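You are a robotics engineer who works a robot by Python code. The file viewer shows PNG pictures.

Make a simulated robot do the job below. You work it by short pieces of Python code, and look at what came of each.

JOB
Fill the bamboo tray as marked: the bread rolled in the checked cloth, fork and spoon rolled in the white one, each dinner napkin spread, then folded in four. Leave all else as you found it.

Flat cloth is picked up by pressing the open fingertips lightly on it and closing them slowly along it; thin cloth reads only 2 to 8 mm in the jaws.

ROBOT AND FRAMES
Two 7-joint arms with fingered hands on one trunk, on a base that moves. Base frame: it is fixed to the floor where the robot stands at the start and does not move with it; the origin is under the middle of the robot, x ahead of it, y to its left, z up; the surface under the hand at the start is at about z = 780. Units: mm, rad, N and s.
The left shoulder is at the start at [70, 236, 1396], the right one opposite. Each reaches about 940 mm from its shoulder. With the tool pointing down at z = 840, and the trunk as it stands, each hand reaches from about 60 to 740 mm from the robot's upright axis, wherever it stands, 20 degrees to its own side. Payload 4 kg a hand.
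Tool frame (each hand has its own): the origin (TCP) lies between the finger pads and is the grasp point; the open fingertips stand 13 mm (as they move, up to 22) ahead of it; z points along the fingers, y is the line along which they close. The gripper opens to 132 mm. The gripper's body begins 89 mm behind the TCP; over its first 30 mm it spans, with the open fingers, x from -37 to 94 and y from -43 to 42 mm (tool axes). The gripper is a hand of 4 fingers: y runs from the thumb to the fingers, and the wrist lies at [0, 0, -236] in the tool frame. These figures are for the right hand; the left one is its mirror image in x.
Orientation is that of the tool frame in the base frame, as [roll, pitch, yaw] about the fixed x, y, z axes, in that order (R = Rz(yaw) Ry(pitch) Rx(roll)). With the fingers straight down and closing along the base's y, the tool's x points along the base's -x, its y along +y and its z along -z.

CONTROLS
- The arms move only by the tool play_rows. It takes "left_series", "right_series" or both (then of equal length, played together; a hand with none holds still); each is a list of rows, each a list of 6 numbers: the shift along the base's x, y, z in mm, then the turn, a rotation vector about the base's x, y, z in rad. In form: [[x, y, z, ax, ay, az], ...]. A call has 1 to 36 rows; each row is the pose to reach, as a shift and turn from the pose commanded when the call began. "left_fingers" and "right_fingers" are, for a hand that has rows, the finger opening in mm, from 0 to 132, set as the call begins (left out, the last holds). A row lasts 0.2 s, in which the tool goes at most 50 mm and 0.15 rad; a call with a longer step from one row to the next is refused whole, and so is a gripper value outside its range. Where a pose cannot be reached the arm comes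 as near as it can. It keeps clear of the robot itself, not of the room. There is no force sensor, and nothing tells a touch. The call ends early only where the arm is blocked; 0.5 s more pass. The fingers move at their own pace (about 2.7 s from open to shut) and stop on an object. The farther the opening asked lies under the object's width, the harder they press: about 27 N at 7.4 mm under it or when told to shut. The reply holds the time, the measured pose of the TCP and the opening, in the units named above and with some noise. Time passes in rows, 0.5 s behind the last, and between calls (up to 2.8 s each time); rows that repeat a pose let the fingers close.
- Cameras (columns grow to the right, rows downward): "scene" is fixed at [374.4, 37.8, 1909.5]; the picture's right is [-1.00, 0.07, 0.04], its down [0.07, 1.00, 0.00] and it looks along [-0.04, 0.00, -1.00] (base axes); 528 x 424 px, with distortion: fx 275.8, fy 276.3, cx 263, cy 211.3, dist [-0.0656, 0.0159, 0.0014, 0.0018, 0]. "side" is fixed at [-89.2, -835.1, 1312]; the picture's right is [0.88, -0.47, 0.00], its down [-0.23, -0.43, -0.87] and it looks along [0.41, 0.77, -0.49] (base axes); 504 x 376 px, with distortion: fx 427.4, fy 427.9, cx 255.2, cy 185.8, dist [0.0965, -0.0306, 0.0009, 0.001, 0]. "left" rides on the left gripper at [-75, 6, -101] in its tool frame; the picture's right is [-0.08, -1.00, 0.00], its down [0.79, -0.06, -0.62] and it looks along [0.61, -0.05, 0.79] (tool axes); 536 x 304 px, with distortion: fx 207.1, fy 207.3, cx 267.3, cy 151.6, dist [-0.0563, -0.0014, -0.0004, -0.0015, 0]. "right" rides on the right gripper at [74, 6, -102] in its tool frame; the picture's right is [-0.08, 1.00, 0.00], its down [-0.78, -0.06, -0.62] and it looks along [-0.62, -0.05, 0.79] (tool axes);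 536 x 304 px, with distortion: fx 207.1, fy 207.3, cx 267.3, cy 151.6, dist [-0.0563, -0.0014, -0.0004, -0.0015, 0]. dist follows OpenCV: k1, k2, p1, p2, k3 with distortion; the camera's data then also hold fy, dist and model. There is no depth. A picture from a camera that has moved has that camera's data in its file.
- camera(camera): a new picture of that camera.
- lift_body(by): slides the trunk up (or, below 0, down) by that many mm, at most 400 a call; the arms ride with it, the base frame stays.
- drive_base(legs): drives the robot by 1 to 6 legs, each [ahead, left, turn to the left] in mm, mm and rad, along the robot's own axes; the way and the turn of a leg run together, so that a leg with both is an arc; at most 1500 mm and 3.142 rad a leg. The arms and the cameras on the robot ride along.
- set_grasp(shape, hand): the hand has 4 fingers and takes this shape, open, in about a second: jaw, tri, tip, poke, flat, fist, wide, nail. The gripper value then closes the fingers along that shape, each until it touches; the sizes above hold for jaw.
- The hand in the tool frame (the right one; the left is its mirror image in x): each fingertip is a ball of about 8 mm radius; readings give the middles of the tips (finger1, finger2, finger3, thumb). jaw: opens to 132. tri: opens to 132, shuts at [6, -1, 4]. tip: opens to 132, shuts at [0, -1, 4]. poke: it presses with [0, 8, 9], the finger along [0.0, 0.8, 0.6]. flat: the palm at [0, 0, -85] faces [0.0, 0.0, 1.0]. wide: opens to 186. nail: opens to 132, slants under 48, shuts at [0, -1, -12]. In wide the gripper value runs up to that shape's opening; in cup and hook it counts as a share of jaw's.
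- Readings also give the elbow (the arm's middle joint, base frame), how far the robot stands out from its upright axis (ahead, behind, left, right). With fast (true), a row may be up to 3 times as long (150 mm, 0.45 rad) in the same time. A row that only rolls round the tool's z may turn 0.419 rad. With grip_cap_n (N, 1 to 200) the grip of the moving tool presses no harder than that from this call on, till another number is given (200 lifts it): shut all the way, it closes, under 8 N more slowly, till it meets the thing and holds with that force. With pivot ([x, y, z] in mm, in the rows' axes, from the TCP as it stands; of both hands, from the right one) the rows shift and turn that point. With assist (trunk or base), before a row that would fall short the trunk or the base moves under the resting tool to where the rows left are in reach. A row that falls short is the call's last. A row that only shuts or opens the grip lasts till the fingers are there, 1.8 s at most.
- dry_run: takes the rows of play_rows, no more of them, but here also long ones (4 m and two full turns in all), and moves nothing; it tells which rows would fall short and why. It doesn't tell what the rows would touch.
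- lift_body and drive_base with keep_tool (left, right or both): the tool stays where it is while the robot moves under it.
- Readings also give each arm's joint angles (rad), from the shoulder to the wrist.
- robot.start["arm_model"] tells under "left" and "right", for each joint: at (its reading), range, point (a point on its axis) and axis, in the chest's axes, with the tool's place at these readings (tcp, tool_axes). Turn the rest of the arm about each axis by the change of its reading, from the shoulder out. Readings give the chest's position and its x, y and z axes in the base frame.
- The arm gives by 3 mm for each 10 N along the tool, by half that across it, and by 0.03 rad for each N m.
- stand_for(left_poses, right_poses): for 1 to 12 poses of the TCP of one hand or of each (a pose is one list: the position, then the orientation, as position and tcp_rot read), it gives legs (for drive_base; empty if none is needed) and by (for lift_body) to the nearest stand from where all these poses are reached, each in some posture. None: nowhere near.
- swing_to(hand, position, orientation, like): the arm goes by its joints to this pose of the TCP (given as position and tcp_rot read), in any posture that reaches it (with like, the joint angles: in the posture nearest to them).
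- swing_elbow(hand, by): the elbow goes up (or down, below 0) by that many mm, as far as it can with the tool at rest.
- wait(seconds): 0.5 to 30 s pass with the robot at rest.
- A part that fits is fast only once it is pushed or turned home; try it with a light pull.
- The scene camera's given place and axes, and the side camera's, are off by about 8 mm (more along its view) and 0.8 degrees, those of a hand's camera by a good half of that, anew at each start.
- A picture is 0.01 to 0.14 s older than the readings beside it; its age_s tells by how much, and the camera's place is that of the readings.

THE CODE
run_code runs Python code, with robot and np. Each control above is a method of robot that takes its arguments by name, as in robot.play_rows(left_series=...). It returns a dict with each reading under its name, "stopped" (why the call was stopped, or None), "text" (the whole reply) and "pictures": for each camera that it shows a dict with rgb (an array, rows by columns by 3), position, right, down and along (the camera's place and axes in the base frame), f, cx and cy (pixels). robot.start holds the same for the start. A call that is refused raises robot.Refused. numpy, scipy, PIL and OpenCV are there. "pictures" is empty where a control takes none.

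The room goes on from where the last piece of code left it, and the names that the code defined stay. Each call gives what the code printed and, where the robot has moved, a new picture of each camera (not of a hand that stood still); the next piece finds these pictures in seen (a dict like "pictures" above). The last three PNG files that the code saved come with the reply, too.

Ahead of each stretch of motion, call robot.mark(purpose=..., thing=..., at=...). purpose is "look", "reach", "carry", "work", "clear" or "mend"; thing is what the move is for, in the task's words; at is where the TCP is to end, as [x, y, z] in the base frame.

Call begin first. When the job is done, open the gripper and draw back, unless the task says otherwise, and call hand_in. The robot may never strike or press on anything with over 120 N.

Request:
begin()

```text
The code runs in /workdir/runs/start0.
clock: 0.0
left_position: [296.2, 444.7, 1011.3]
left_tcp_rot: [3.142, -0.001, 3.141]
left_width: 132.0
left_shape: jaw
left_fingertips: [[-22.7, 73.8, 4.8], [-0.1, 74.1, 4.6], [23.2, 74.6, 5.2], [0.0, -75.7, 3.7]]
left_joint angles: [0.0, 1.868, -0.51, 2.299, -0.993, -0.093, -2.52]
left_elbow: [94.8, 569.8, 1483.2]
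right_position: [442.0, -200.0, 997.8]
right_tcp_rot: [-3.139, -0.002, 3.14]
right_width: 131.8
right_shape: jaw
right_fingertips: [[22.8, 74.6, 5.5], [-0.5, 74.0, 5.2], [-22.5, 73.6, 4.8], [-0.2, -75.2, 3.4]]
right_joint angles: [1.433, 0.784, -1.674, 2.019, -1.431, -0.176, 1.227]
right_elbow: [334.0, -459.9, 1354.6]
trunk travel left (down, up): [-875.0, 65.0]
robot x, y, heading: [-1.1, 3.2, -0.001]
stands out: [512.0, 288.0, 653.0, 527.0]
chest position: [3.0, 0.5, 1395.6]
chest axes: [[1.0, 0.0, -0.0026], [0.0, 1.0, -0.0008], [0.0026, 0.0008, 1.0]]
at 0 s; pictures: scene, right, left, side
```

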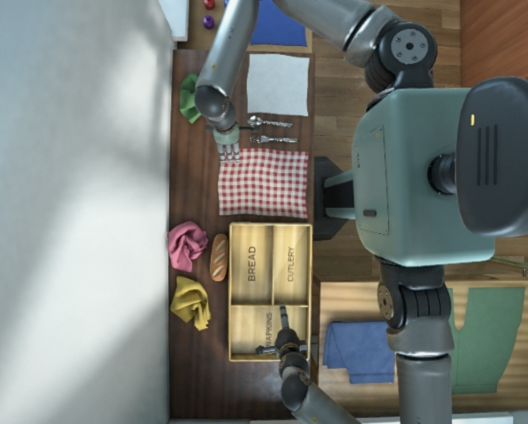

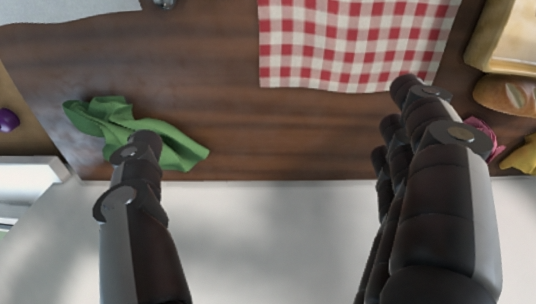

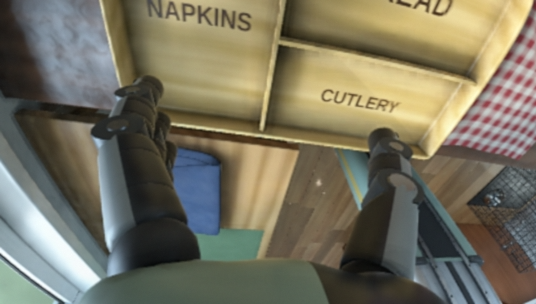

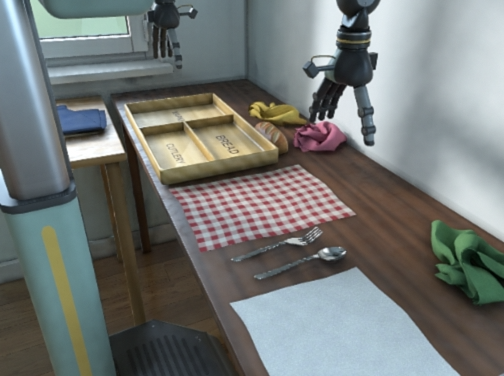

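```python
import numpy as np, cv2
from PIL import Image
S=robot.start
print(S.keys())
print({k:(v if k!='rgb' else v.shape) for k,v in S['pictures']['scene'].items()})
print({k:(v if k!='rgb' else v.shape) for k,v in S['pictures']['right'].items()})
print(S['arm_model'])
def up(img,box=None,s=3,name='a.png'):
    im=Image.fromarray(img)
    if box: im=im.crop(box)
    im=im.resize((int(im.width*s),int(im.height*s)),Image.BICUBIC)
    im.save(name)
up(S['pictures']['scene']['rgb'],(150,0,400,424),3.5,'a.png')
up(S['pictures']['side']['rgb'],None,3,'b.png')
up(S['pictures']['right']['rgb'],None,3,'c.png')
```

```text
dict_keys(['stopped', 'text', 'clock', 'left_position', 'left_tcp_rot', 'left_width', 'left_shape', 'left_fingertips', 'left_joint angles', 'left_elbow', 'right_position', 'right_tcp_rot', 'right_width', 'right_shape', 'right_fingertips', 'right_joint angles', 'right_elbow', 'trunk travel left (down, up)', 'robot x, y, heading', 'stands out', 'chest position', 'chest axes', 'pictures', 'arm_model'])
{'position': array([ 374.4,   37.8, 1909.5]), 'right': array([-0.9966,  0.0722,  0.039 ]), 'down': array([0.0723, 0.9974, 0.0012]), 'along': array([-0.0388,  0.004 , -0.9992]), 'f': 275.8, 'cx': 263.0, 'cy': 211.3, 'fy': 276.3, 'dist': array([-0.0656,  0.0159,  0.0014,  0.0018,  0.    ]), 'model': 'radial', 'age_s': 0.12, 'rgb': (424, 528, 3)}
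{'position': array([ 366.5, -195.1, 1099.1]), 'right': array([7.640e-02, 9.971e-01, 2.000e-04]), 'down': array([ 0.785 , -0.0603,  0.6166]), 'along': array([ 0.6147, -0.0469, -0.7874]), 'f': 207.1, 'cx': 267.3, 'cy': 151.6, 'fy': 207.3, 'dist': array([-0.0563, -0.0014, -0.0004, -0.0015,  0.    ]), 'model': 'radial', 'age_s': 0.122, 'rgb': (304, 536, 3)}
{'left': {'at': [-0.00052, 1.86785, -0.50911, 2.29773, -0.99257, -0.09215, -2.51956], 'range': [[-1.15192, 2.96706], [-0.40143, 2.56563], [-2.56563, 2.56563], [0.03491, 2.51327], [-1.46608, 1.46608], [-2.00713, 2.00713], [-3.00197, 3.00197]], 'point': [[66.4, 161.1, 0.6], [66.4, 234.3, 0.6], [66.3, 333.9, 31.2], [93.6, 570.9, 88.0], [294.9, 448.2, -66.6], [291.0, 442.4, -144.7], [291.3, 442.4, -199.7]], 'axis': [[0.0, -1.0, -0.0008], [1.0, 0.0, 0.0021], [0.0006, -0.9559, -0.2935], [-0.4856, 0.2563, -0.8357], [-0.5805, -0.8093, 0.0891], [-0.8127, 0.5826, -0.003], [-0.0042, -0.0006, 1.0]], 'slides': [False, False, False, False, False, False, False], 'tcp': [292.0, 442.5, -381.1], 'tool_axes': [[-1.0, -0.0001, -0.0042], [-0.0001, 1.0, 0.0006], [0.0042, 0.0006, -1.0]]}, 'right': {'at': [1.43257, 0.78435, -1.67412, 2.019, -1.43065, -0.17663, 1.22784], 'range': [[-1.15192, 2.96706], [-0.40143, 2.56563], [-2.56563, 2.56563], [0.03491, 2.51327], [-1.46608, 1.46608], [-2.00713, 2.00713], [-3.00197, 3.00197]], 'point': [[66.4, -163.4, 0.3], [66.4, -236.7, 0.2], [139.4, -310.3, -9.8], [331.4, -459.9, -39.4], [447.6, -206.8, -82.8], [434.9, -202.1, -160.1], [435.2, -202.0, -215.1]], 'axis': [[0.0, -1.0, -0.0008], [-0.1353, 0.0008, -0.9908], [0.7013, -0.7063, -0.0964], [0.2068, 0.0722, 0.9757], [0.9277, -0.3314, -0.1721], [0.3367, 0.9416, 0.0022], [0.0041, 0.0008, -1.0]], 'slides': [False, False, False, False, False, False, False], 'tcp':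 [435.9, -201.9, -396.4], 'tool_axes': [[-1.0, 0.0004, -0.0041], [0.0004, 1.0, 0.0008], [0.0041, 0.0008, -1.0]]}}
at 0 s; pictures: a.png, b.png, c.png
```

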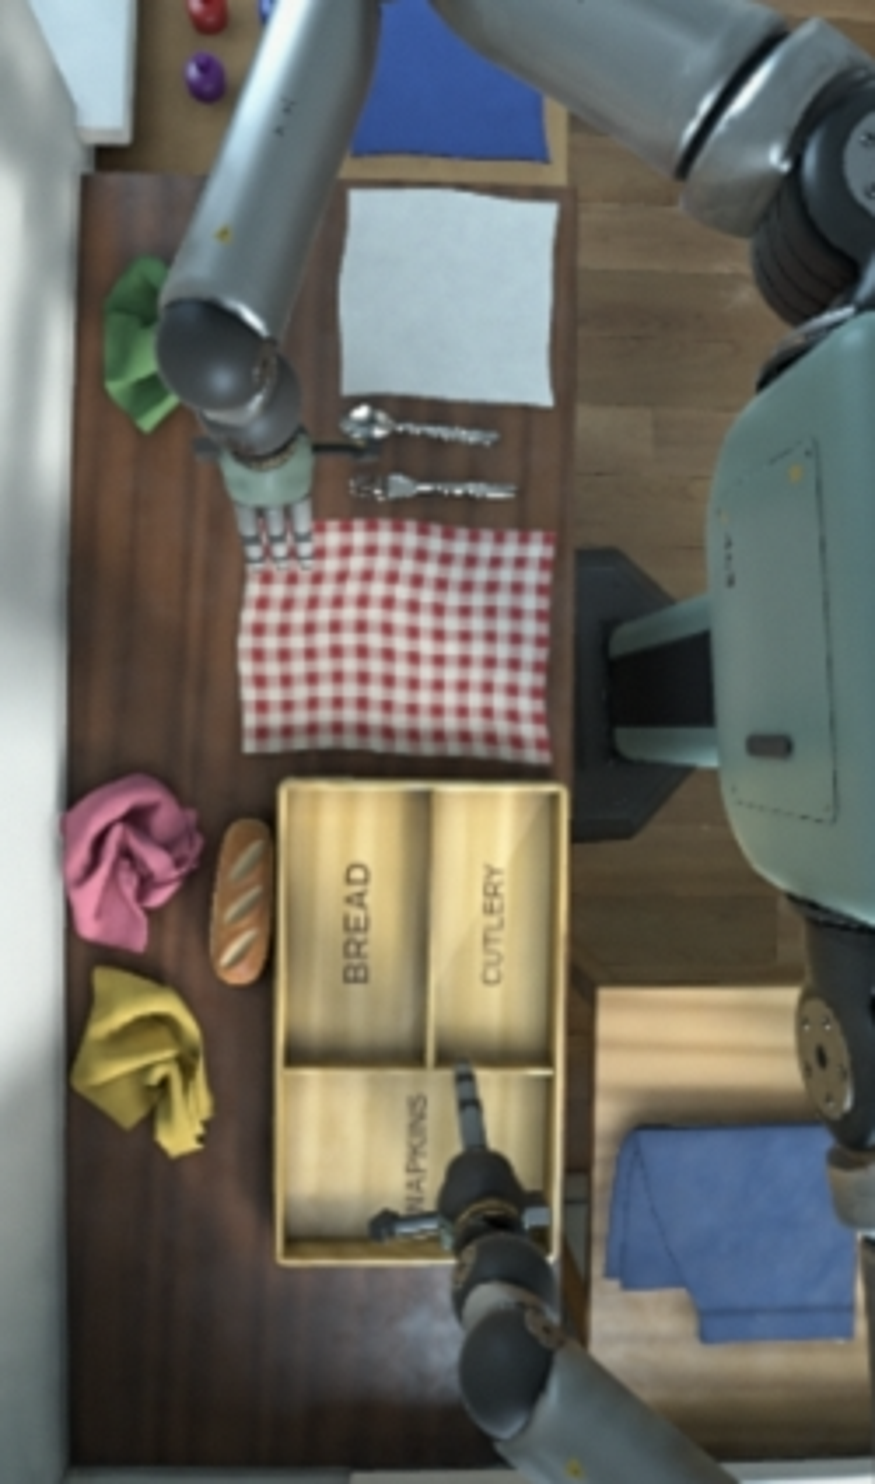

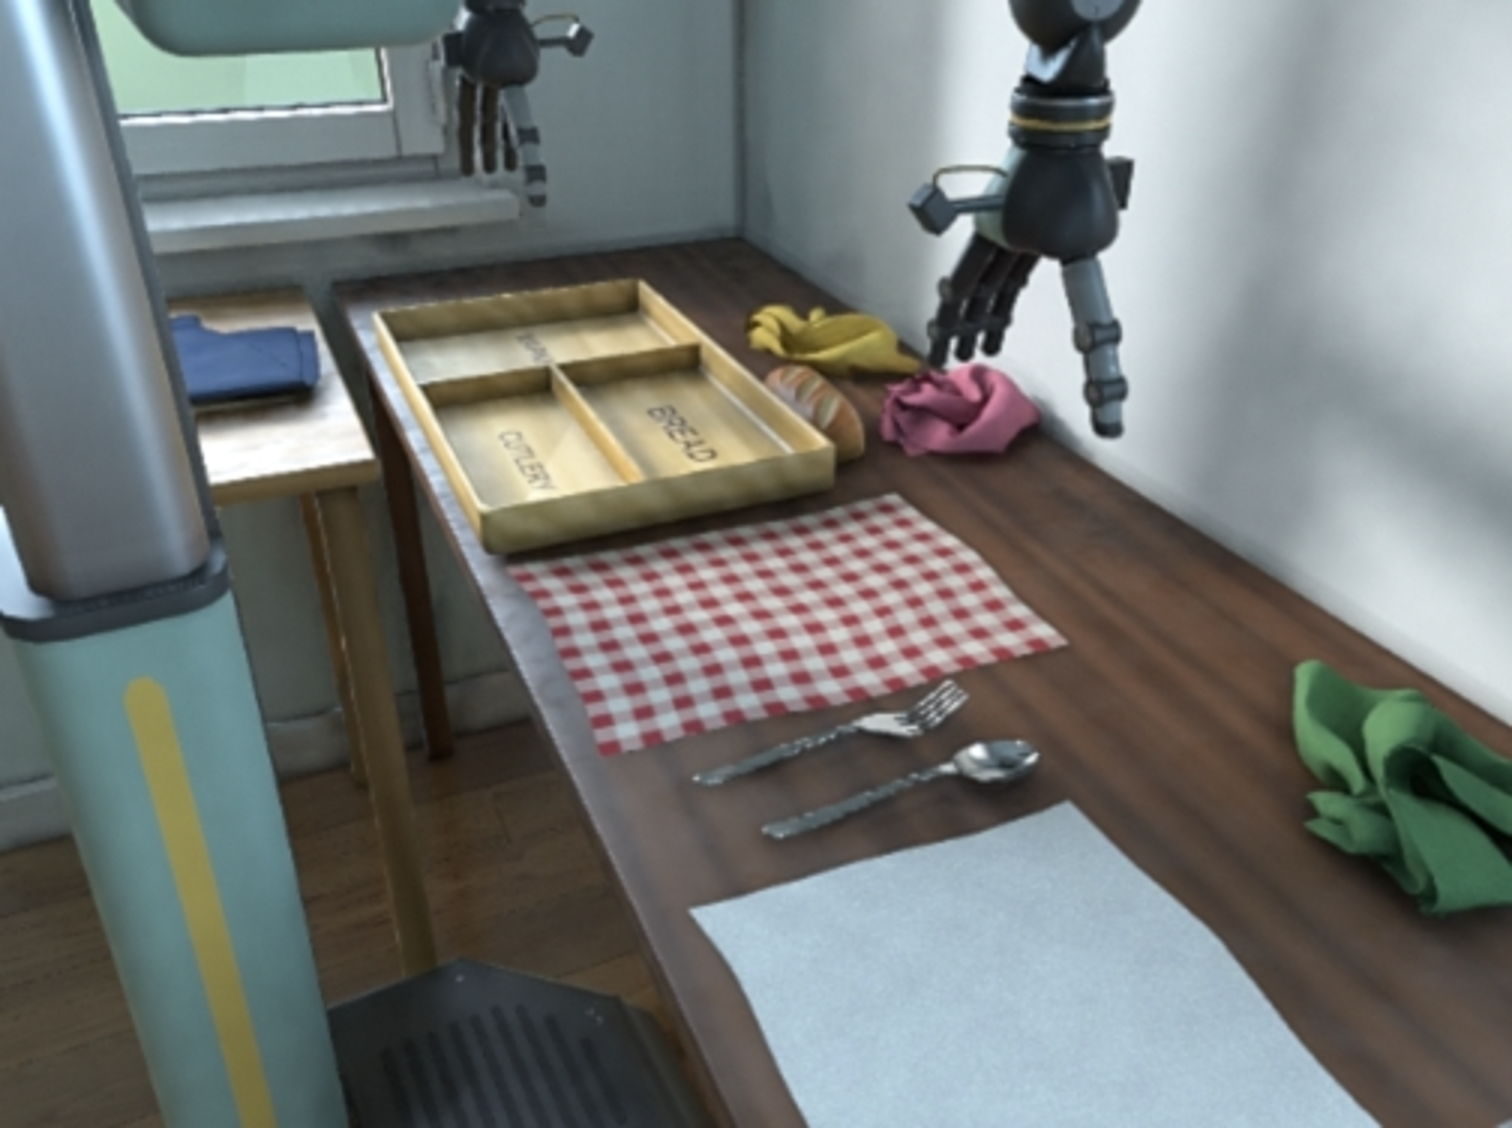

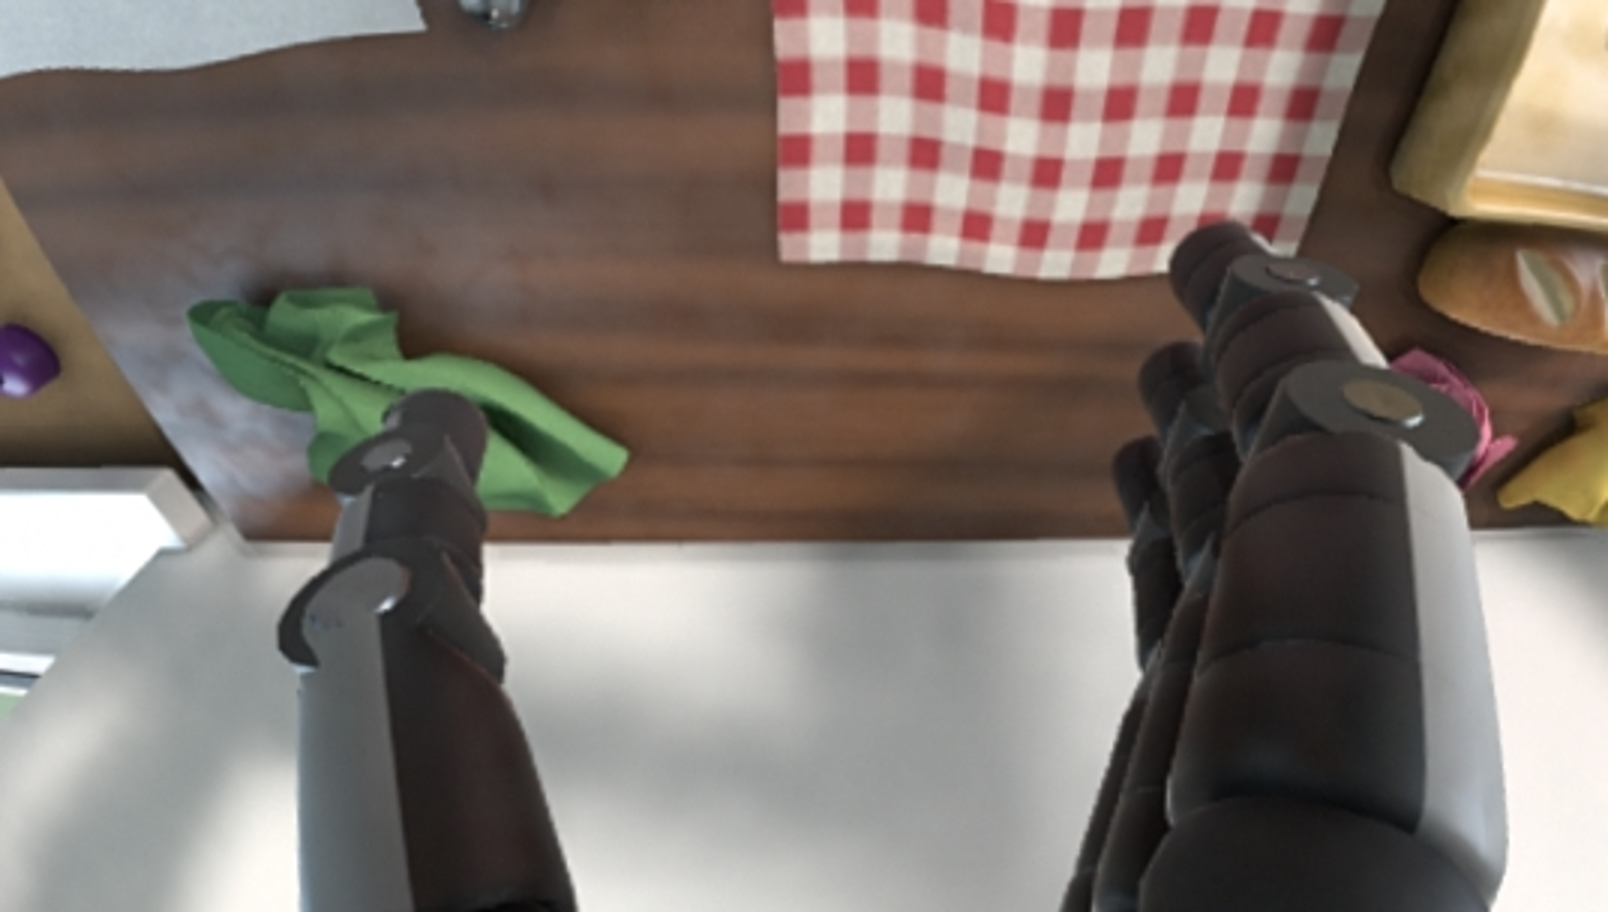

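```python
from scipy.spatial.transform import Rotation as Rot
def camK(c): return np.array([[c['f'],0,c['cx']],[0,c.get('fy',c['f']),c['cy']],[0,0,1.]])
def camR(c): return np.array([c['right'],c['down'],c['along']],float)
def ray(c,u,v):
    p=cv2.undistortPointsIter(np.array([[[u,v]]],float),camK(c),np.array(c['dist'],float),None,None,(cv2.TERM_CRITERIA_COUNT|cv2.TERM_CRITERIA_EPS,100,1e-9))[0,0]
    d=camR(c).T@np.array([p[0],p[1],1.]); return d/np.linalg.norm(d)
def onz(c,u,v,z=780):
    d=ray(c,u,v); o=np.array(c['position'],float); return o+d*(z-o[2])/d[2]
def proj(c,P):
    P=np.atleast_2d(np.array(P,float)); q=(P-np.array(c['position']))@camR(c).T
    x=q[:,0]/q[:,2]; y=q[:,1]/q[:,2]; k1,k2,p1,p2,k3=c['dist']; r2=x*x+y*y
    rad=1+k1*r2+k2*r2**2+k3*r2**3
    xd=x*rad+2*p1*x*y+p2*(r2+2*x*x); yd=y*rad+p1*(r2+2*y*y)+2*p2*x*y
    uv=np.stack([c['f']*xd+c['cx'],c.get('fy',c['f'])*yd+c['cy']],1)
    uv[(q[:,2]<=0)|(r2>4.0)]=-1000
    return uv
def tri(obs):
    A=np.zeros((3,3));b=np.zeros(3)
    for c,u,v in obs:
        d=ray(c,u,v);M=np.eye(3)-np.outer(d,d);A+=M;b+=M@np.array(c['position'])
    P=np.linalg.solve(A,b)
    return P,[float(np.linalg.norm(np.cross(P-np.array(c['position']),ray(c,u,v)))) for c,u,v in obs]
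def ortho(c,xr=(130,800),yr=(-700,950),z=780,s=1.0,name=None,grid=50,marks=None):
    # picture up = +x, picture left = +y
    xs=np.arange(xr[1],xr[0],-1/s); ys=np.arange(yr[1],yr[0],-1/s)
    X,Y=np.meshgrid(xs,ys,indexing='ij')
    uv=proj(c,np.stack([X.ravel(),Y.ravel(),np.full(X.size,z)],1)).astype(np.float32)
    im=cv2.remap(c['rgb'],uv[:,0].reshape(X.shape),uv[:,1].reshape(X.shape),cv2.INTER_CUBIC)
    im=np.ascontiguousarray(im)
    if grid:
        ov=im.copy()
        for x in range(int(np.ceil(xr[0]/grid))*grid,int(xr[1])+1,grid):
            r=int(round((xr[1]-x)*s)); cv2.line(ov,(0,r),(im.shape[1],r),(0,255,255),1)
        for y in range(int(np.ceil(yr[0]/grid))*grid,int(yr[1])+1,grid):
            q=int(round((yr[1]-y)*s)); cv2.line(ov,(q,0),(q,im.shape[0]),(0,255,255),1)
        im=cv2.addWeighted(ov,0.3,im,0.7,0)
        for x in range(int(np.ceil(xr[0]/grid))*grid,int(xr[1])+1,grid):
            r=int(round((xr[1]-x)*s)); cv2.putText(im,str(x),(2,r-2),cv2.FONT_HERSHEY_SIMPLEX,0.4,(255,255,0),1)
        for y in range(int(np.ceil(yr[0]/grid))*grid,int(yr[1])+1,grid):
            q=int(round((yr[1]-y)*s)); cv2.putText(im,str(y),(q+2,12),cv2.FONT_HERSHEY_SIMPLEX,0.4,(255,255,0),1)
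    if marks:
        for m in marks:
            cv2.circle(im,(int(round((yr[1]-m[1])*s)),int(round((xr[1]-m[0])*s))),4,(255,0,255),1)
    if name: Image.fromarray(im).save(name)
    return im
P0=S['pictures']
ortho(P0['scene'],name='a.png')
ortho(P0['side'],name='b.png')
ortho(P0['right'],name='c.png')
```

```text
at 0 s; pictures: a.png, b.png, c.png
```

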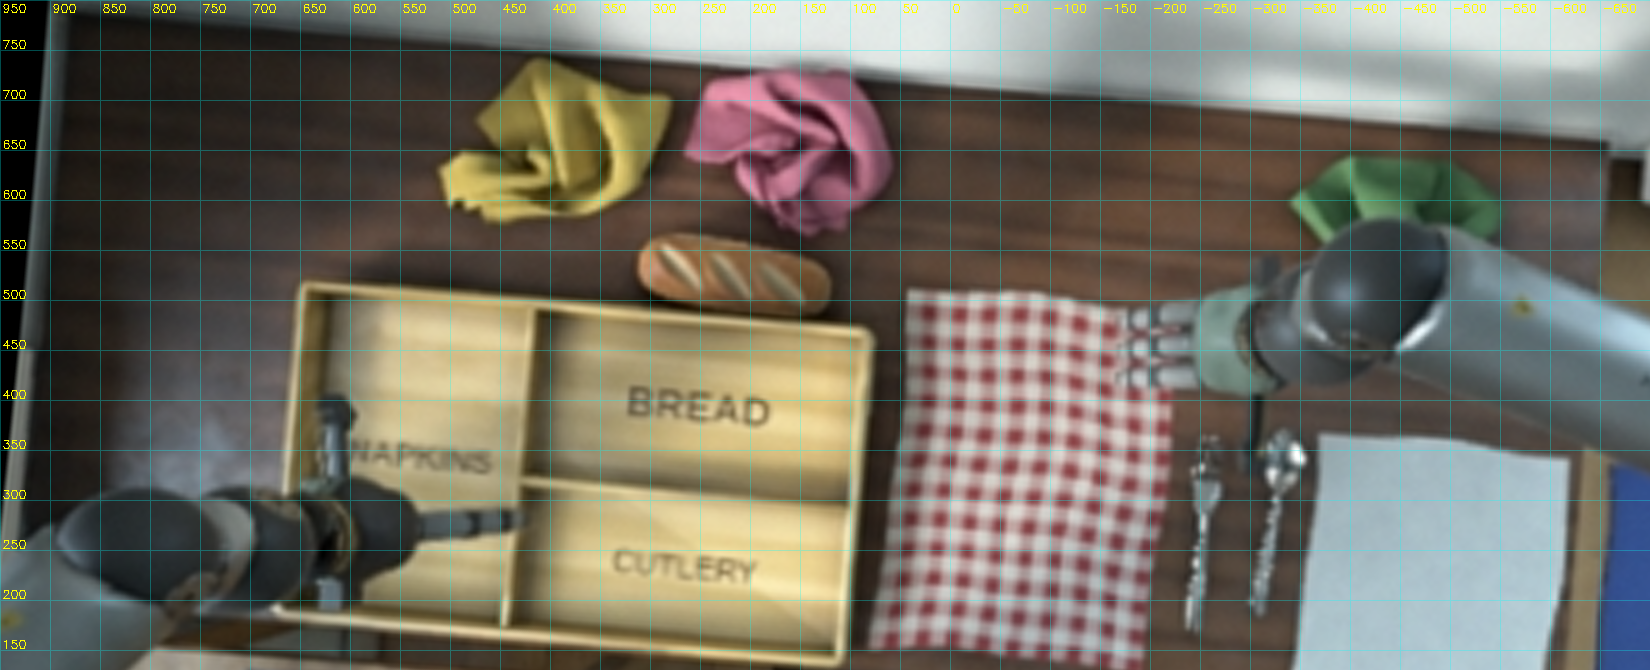

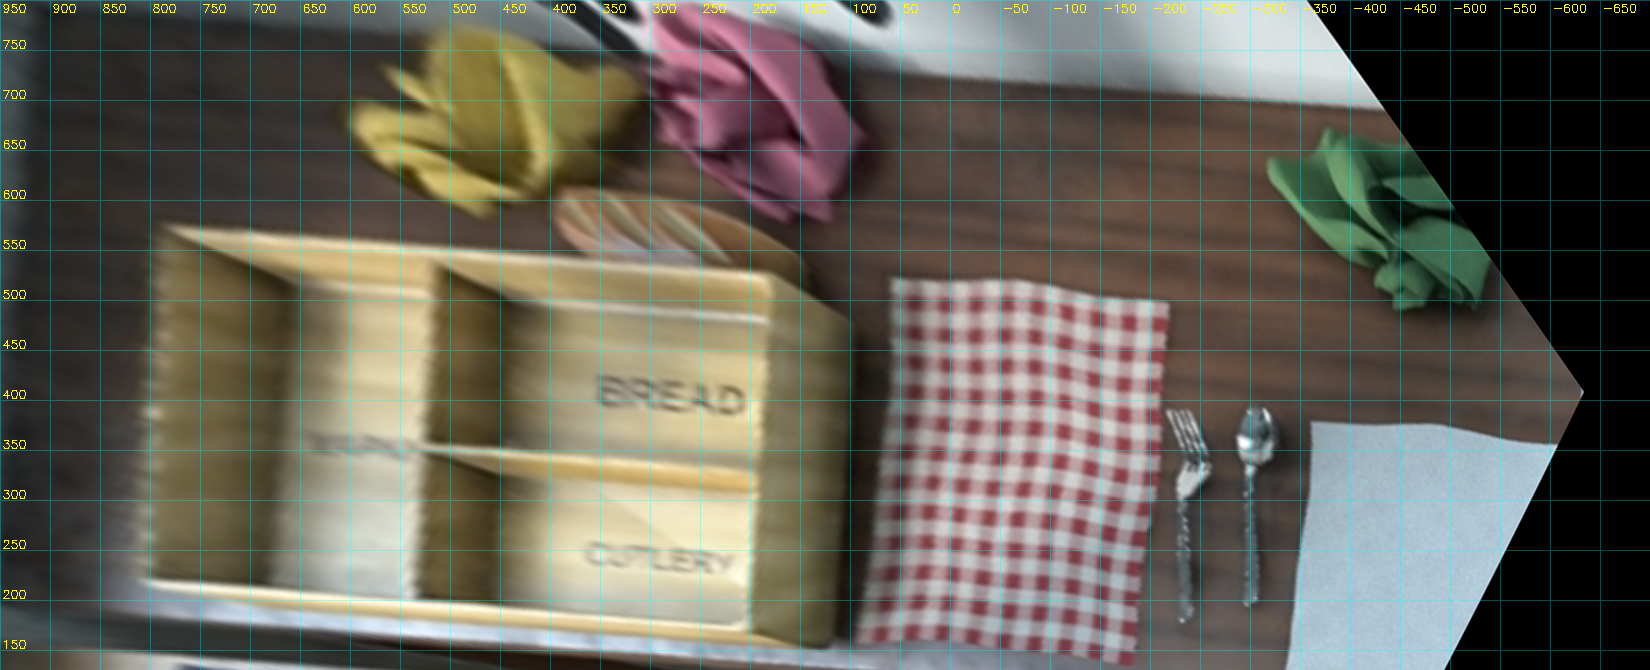

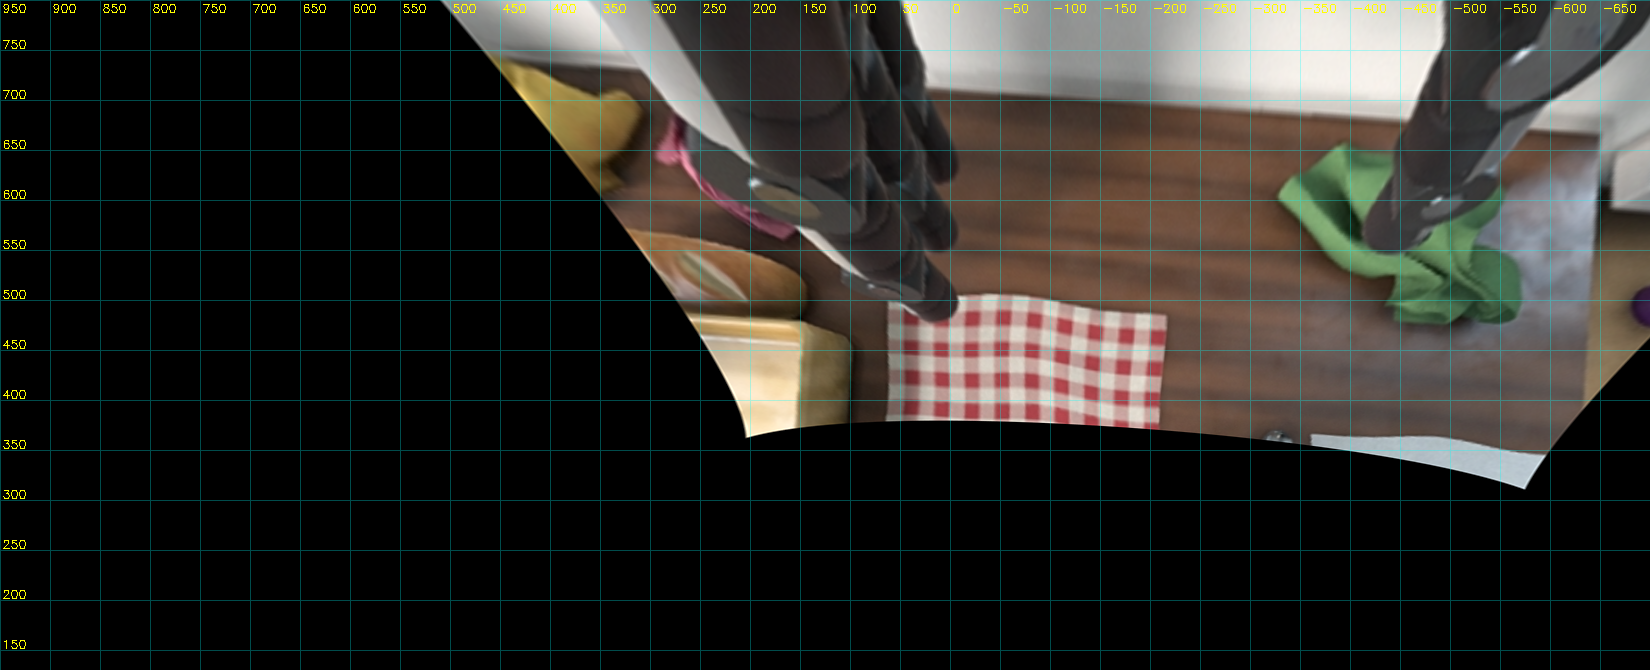

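```python
def shot(cam,n=4):
    ims=[];cs=[]
    for i in range(n):
        r=robot.camera(camera=cam); c=r['pictures'][cam]; ims.append(c['rgb'].astype(float)); cs.append(c)
    c=dict(cs[-1]); c['rgb']=np.clip(np.mean(ims,0)+0.5,0,255).astype(np.uint8)
    for k in ('position','right','down','along'): c[k]=np.mean([q[k] for q in cs],0)
    return c
A0={k:shot(k,6) for k in ('scene','side','left','right')}
def zoom(c,box,s,name,step=10,marks=None,gamma=1.0):
    img=c['rgb'] if isinstance(c,dict) else c
    if gamma!=1: img=(255*(img/255.)**gamma).astype(np.uint8)
    im=np.array(Image.fromarray(img).crop(box).resize((int((box[2]-box[0])*s),int((box[3]-box[1])*s)),Image.LANCZOS))
    if step:
        for u in range((box[0]//step+1)*step,box[2],step):
            q=int((u-box[0]+0.5)*s); cv2.line(im,(q,0),(q,8),(255,255,0),1); cv2.putText(im,str(u),(q-12,20),cv2.FONT_HERSHEY_SIMPLEX,0.4,(255,255,0),1)
        for v in range((box[1]//step+1)*step,box[3],step):
            q=int((v-box[1]+0.5)*s); cv2.line(im,(0,q),(8,q),(255,255,0),1); cv2.putText(im,str(v),(10,q+4),cv2.FONT_HERSHEY_SIMPLEX,0.4,(255,255,0),1)
    if marks is not None:
        for u,v in marks: cv2.circle(im,(int((u-box[0]+0.5)*s),int((v-box[1]+0.5)*s)),4,(255,0,255),1)
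    if name: Image.fromarray(im).save(name)
    return im
zoom(A0['scene'],(160,200,330,370),7,'a.png')
zoom(A0['side'],(110,80,370,270),6,'b.png')
zoom(A0['scene'],(160,40,330,230),7,'c.png')
print(robot.camera(camera='scene')['text'])
```

```text
taken
at 0 s; pictures: a.png, b.png, c.png
```

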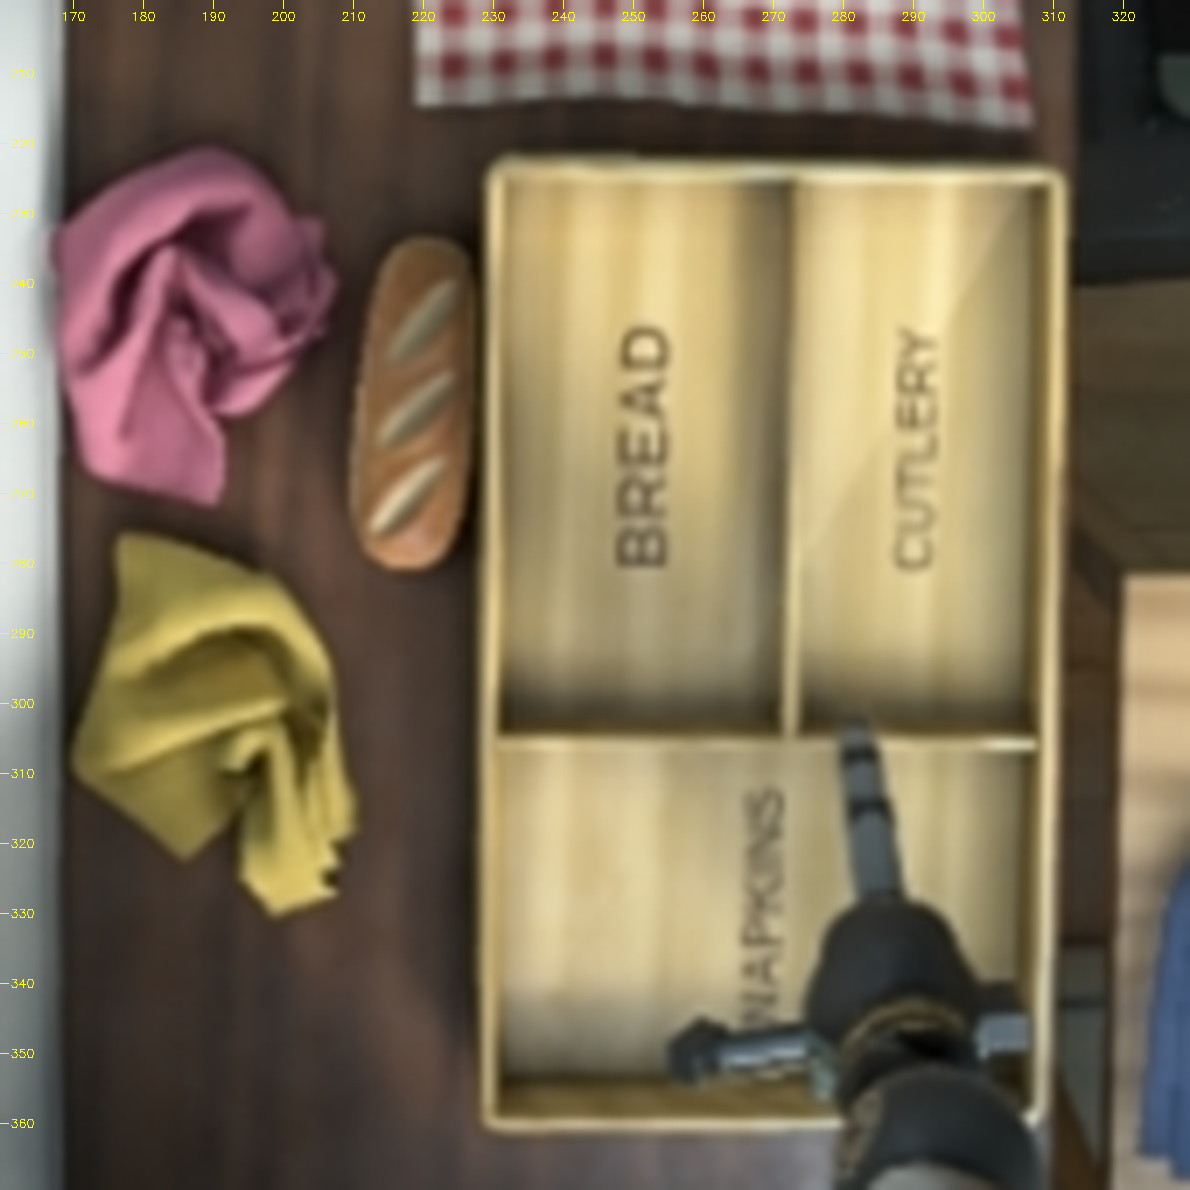

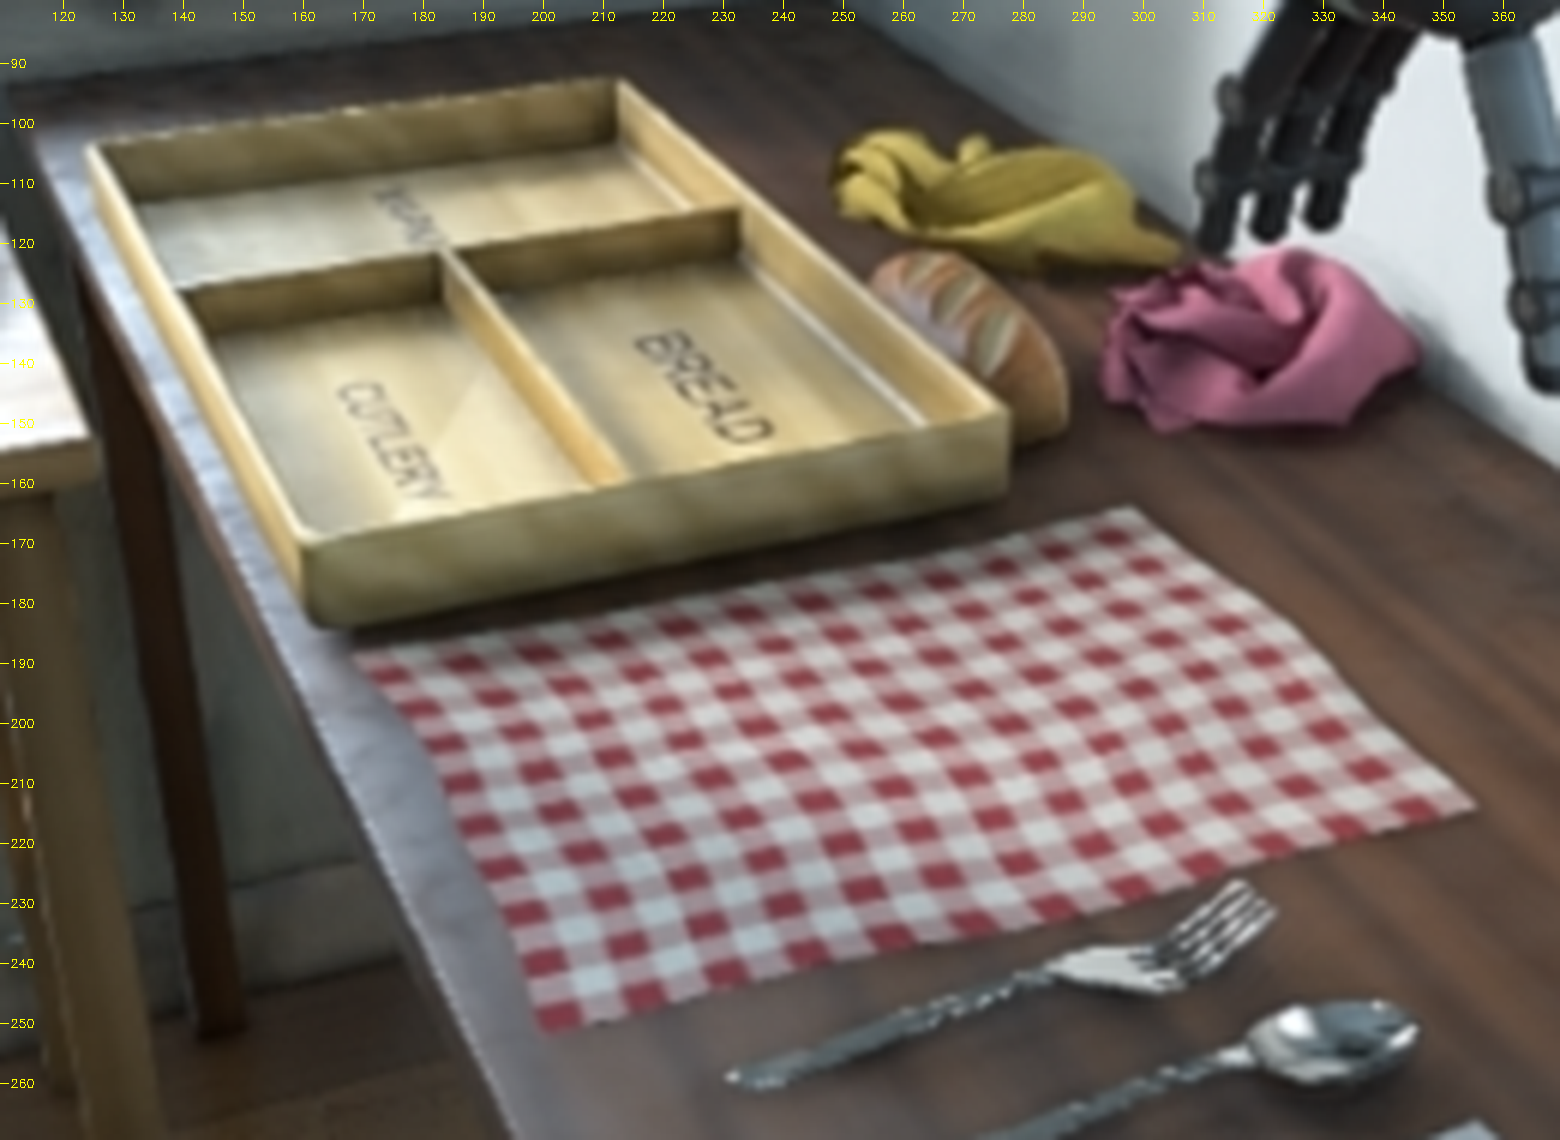

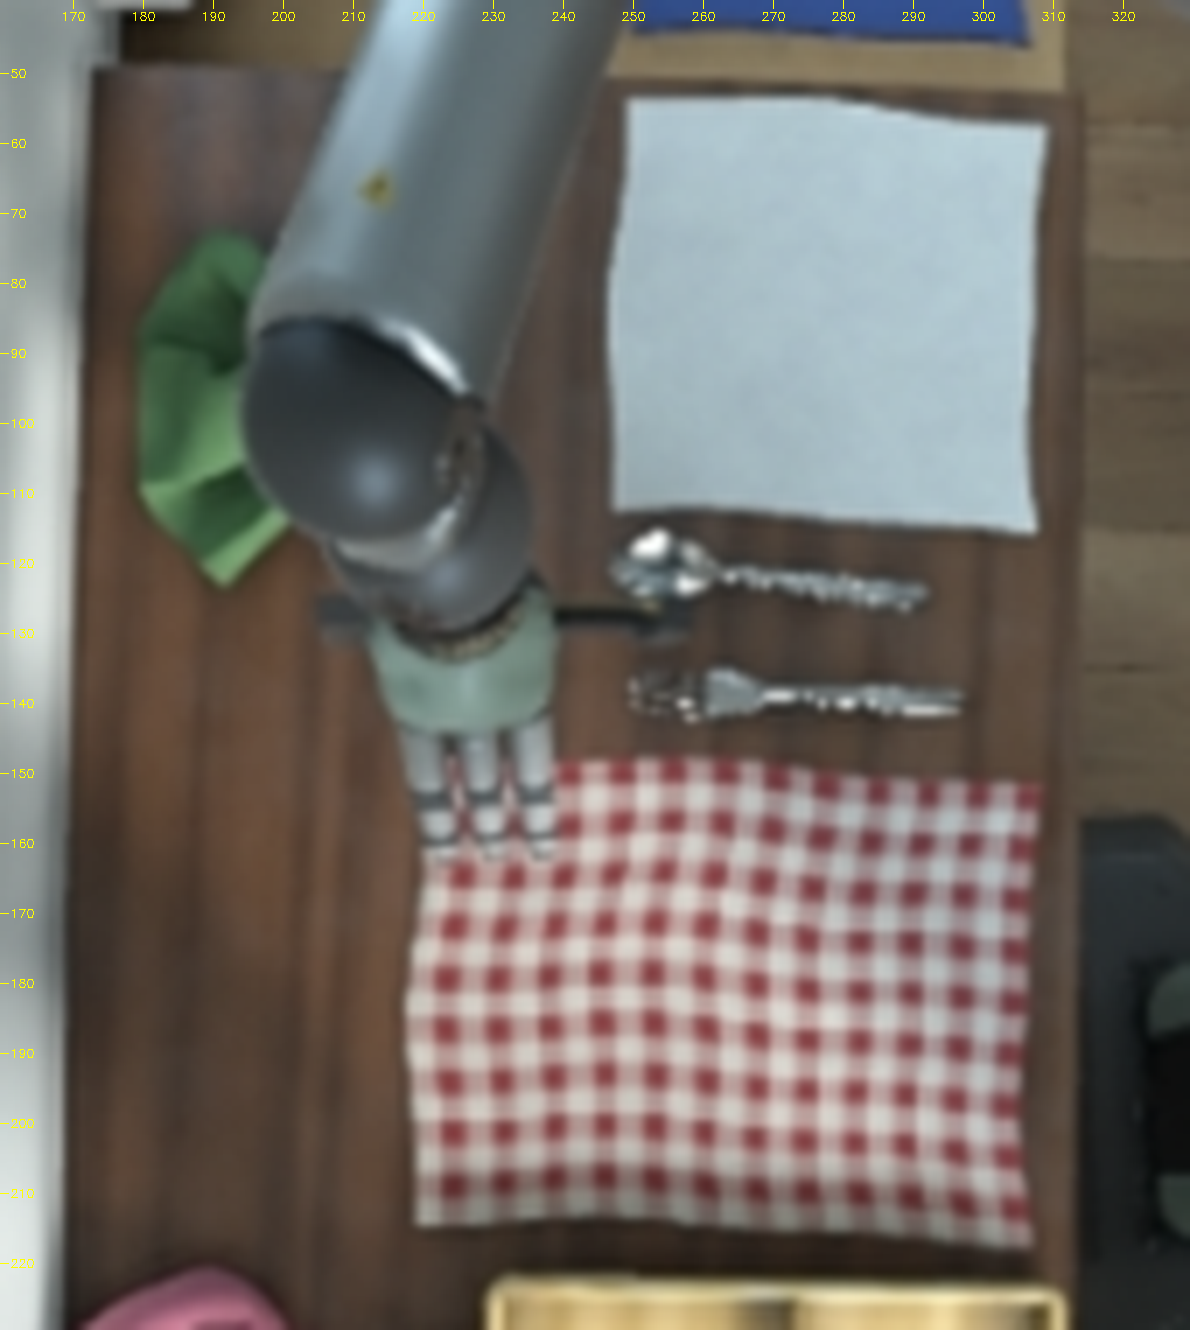

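```python
def Rof(rpy): return Rot.from_euler('xyz',rpy).as_matrix()
def tips(r,h): return np.array(r[h+'_position'])+np.array(r[h+'_fingertips'])@Rof(r[h+'_tcp_rot']).T
T=np.vstack([tips(S,'left'),tips(S,'right')]); print(T)
print(proj(A0['side'],T)); print(proj(A0['scene'],T))
zoom(A0['side'],(130,0,400,170),6,'a.png',marks=proj(A0['side'],T))
zoom(A0['left'],(0,0,536,304),3,'b.png',step=20,marks=proj(A0['left'],T[:4]))
zoom(A0['right'],(0,0,536,304),3,'c.png',step=20,marks=proj(A0['right'],T[4:]))
```

```text
[[ 318.93889127  518.48457529 1006.44724065]
 [ 296.33928426  518.79805052 1006.66971833]
 [ 273.03899598  519.31161516 1006.092815  ]
 [ 296.15146607  368.99851457 1007.63083826]
 [ 419.30747655 -125.37827435  992.1522181 ]
 [ 442.60704916 -126.01460348  992.40717211]
 [ 464.60714392 -126.44860414  992.76420705]
 [ 442.07380818 -275.20877521  994.59458517]]
[[167.66471569  55.11906088]
 [160.59504994  55.72995918]
 [153.20872188  56.61997901]
 [176.46965909  66.15606142]
 [309.61466226 118.14418399]
 [318.86302392 116.28414634]
 [327.40810507 114.47836682]
 [365.56837037 139.54201233]]
[[279.54486679 353.78915973]
 [286.28642429 353.28887979]
 [293.19335943 352.69702636]
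 [283.2422964  309.38210656]
 [235.26968806 162.94704325]
 [228.25245765 163.22570516]
 [221.61928213 163.53737303]
 [225.35340759 118.67444874]]
at 0 s; pictures: a.png, b.png, c.png
```

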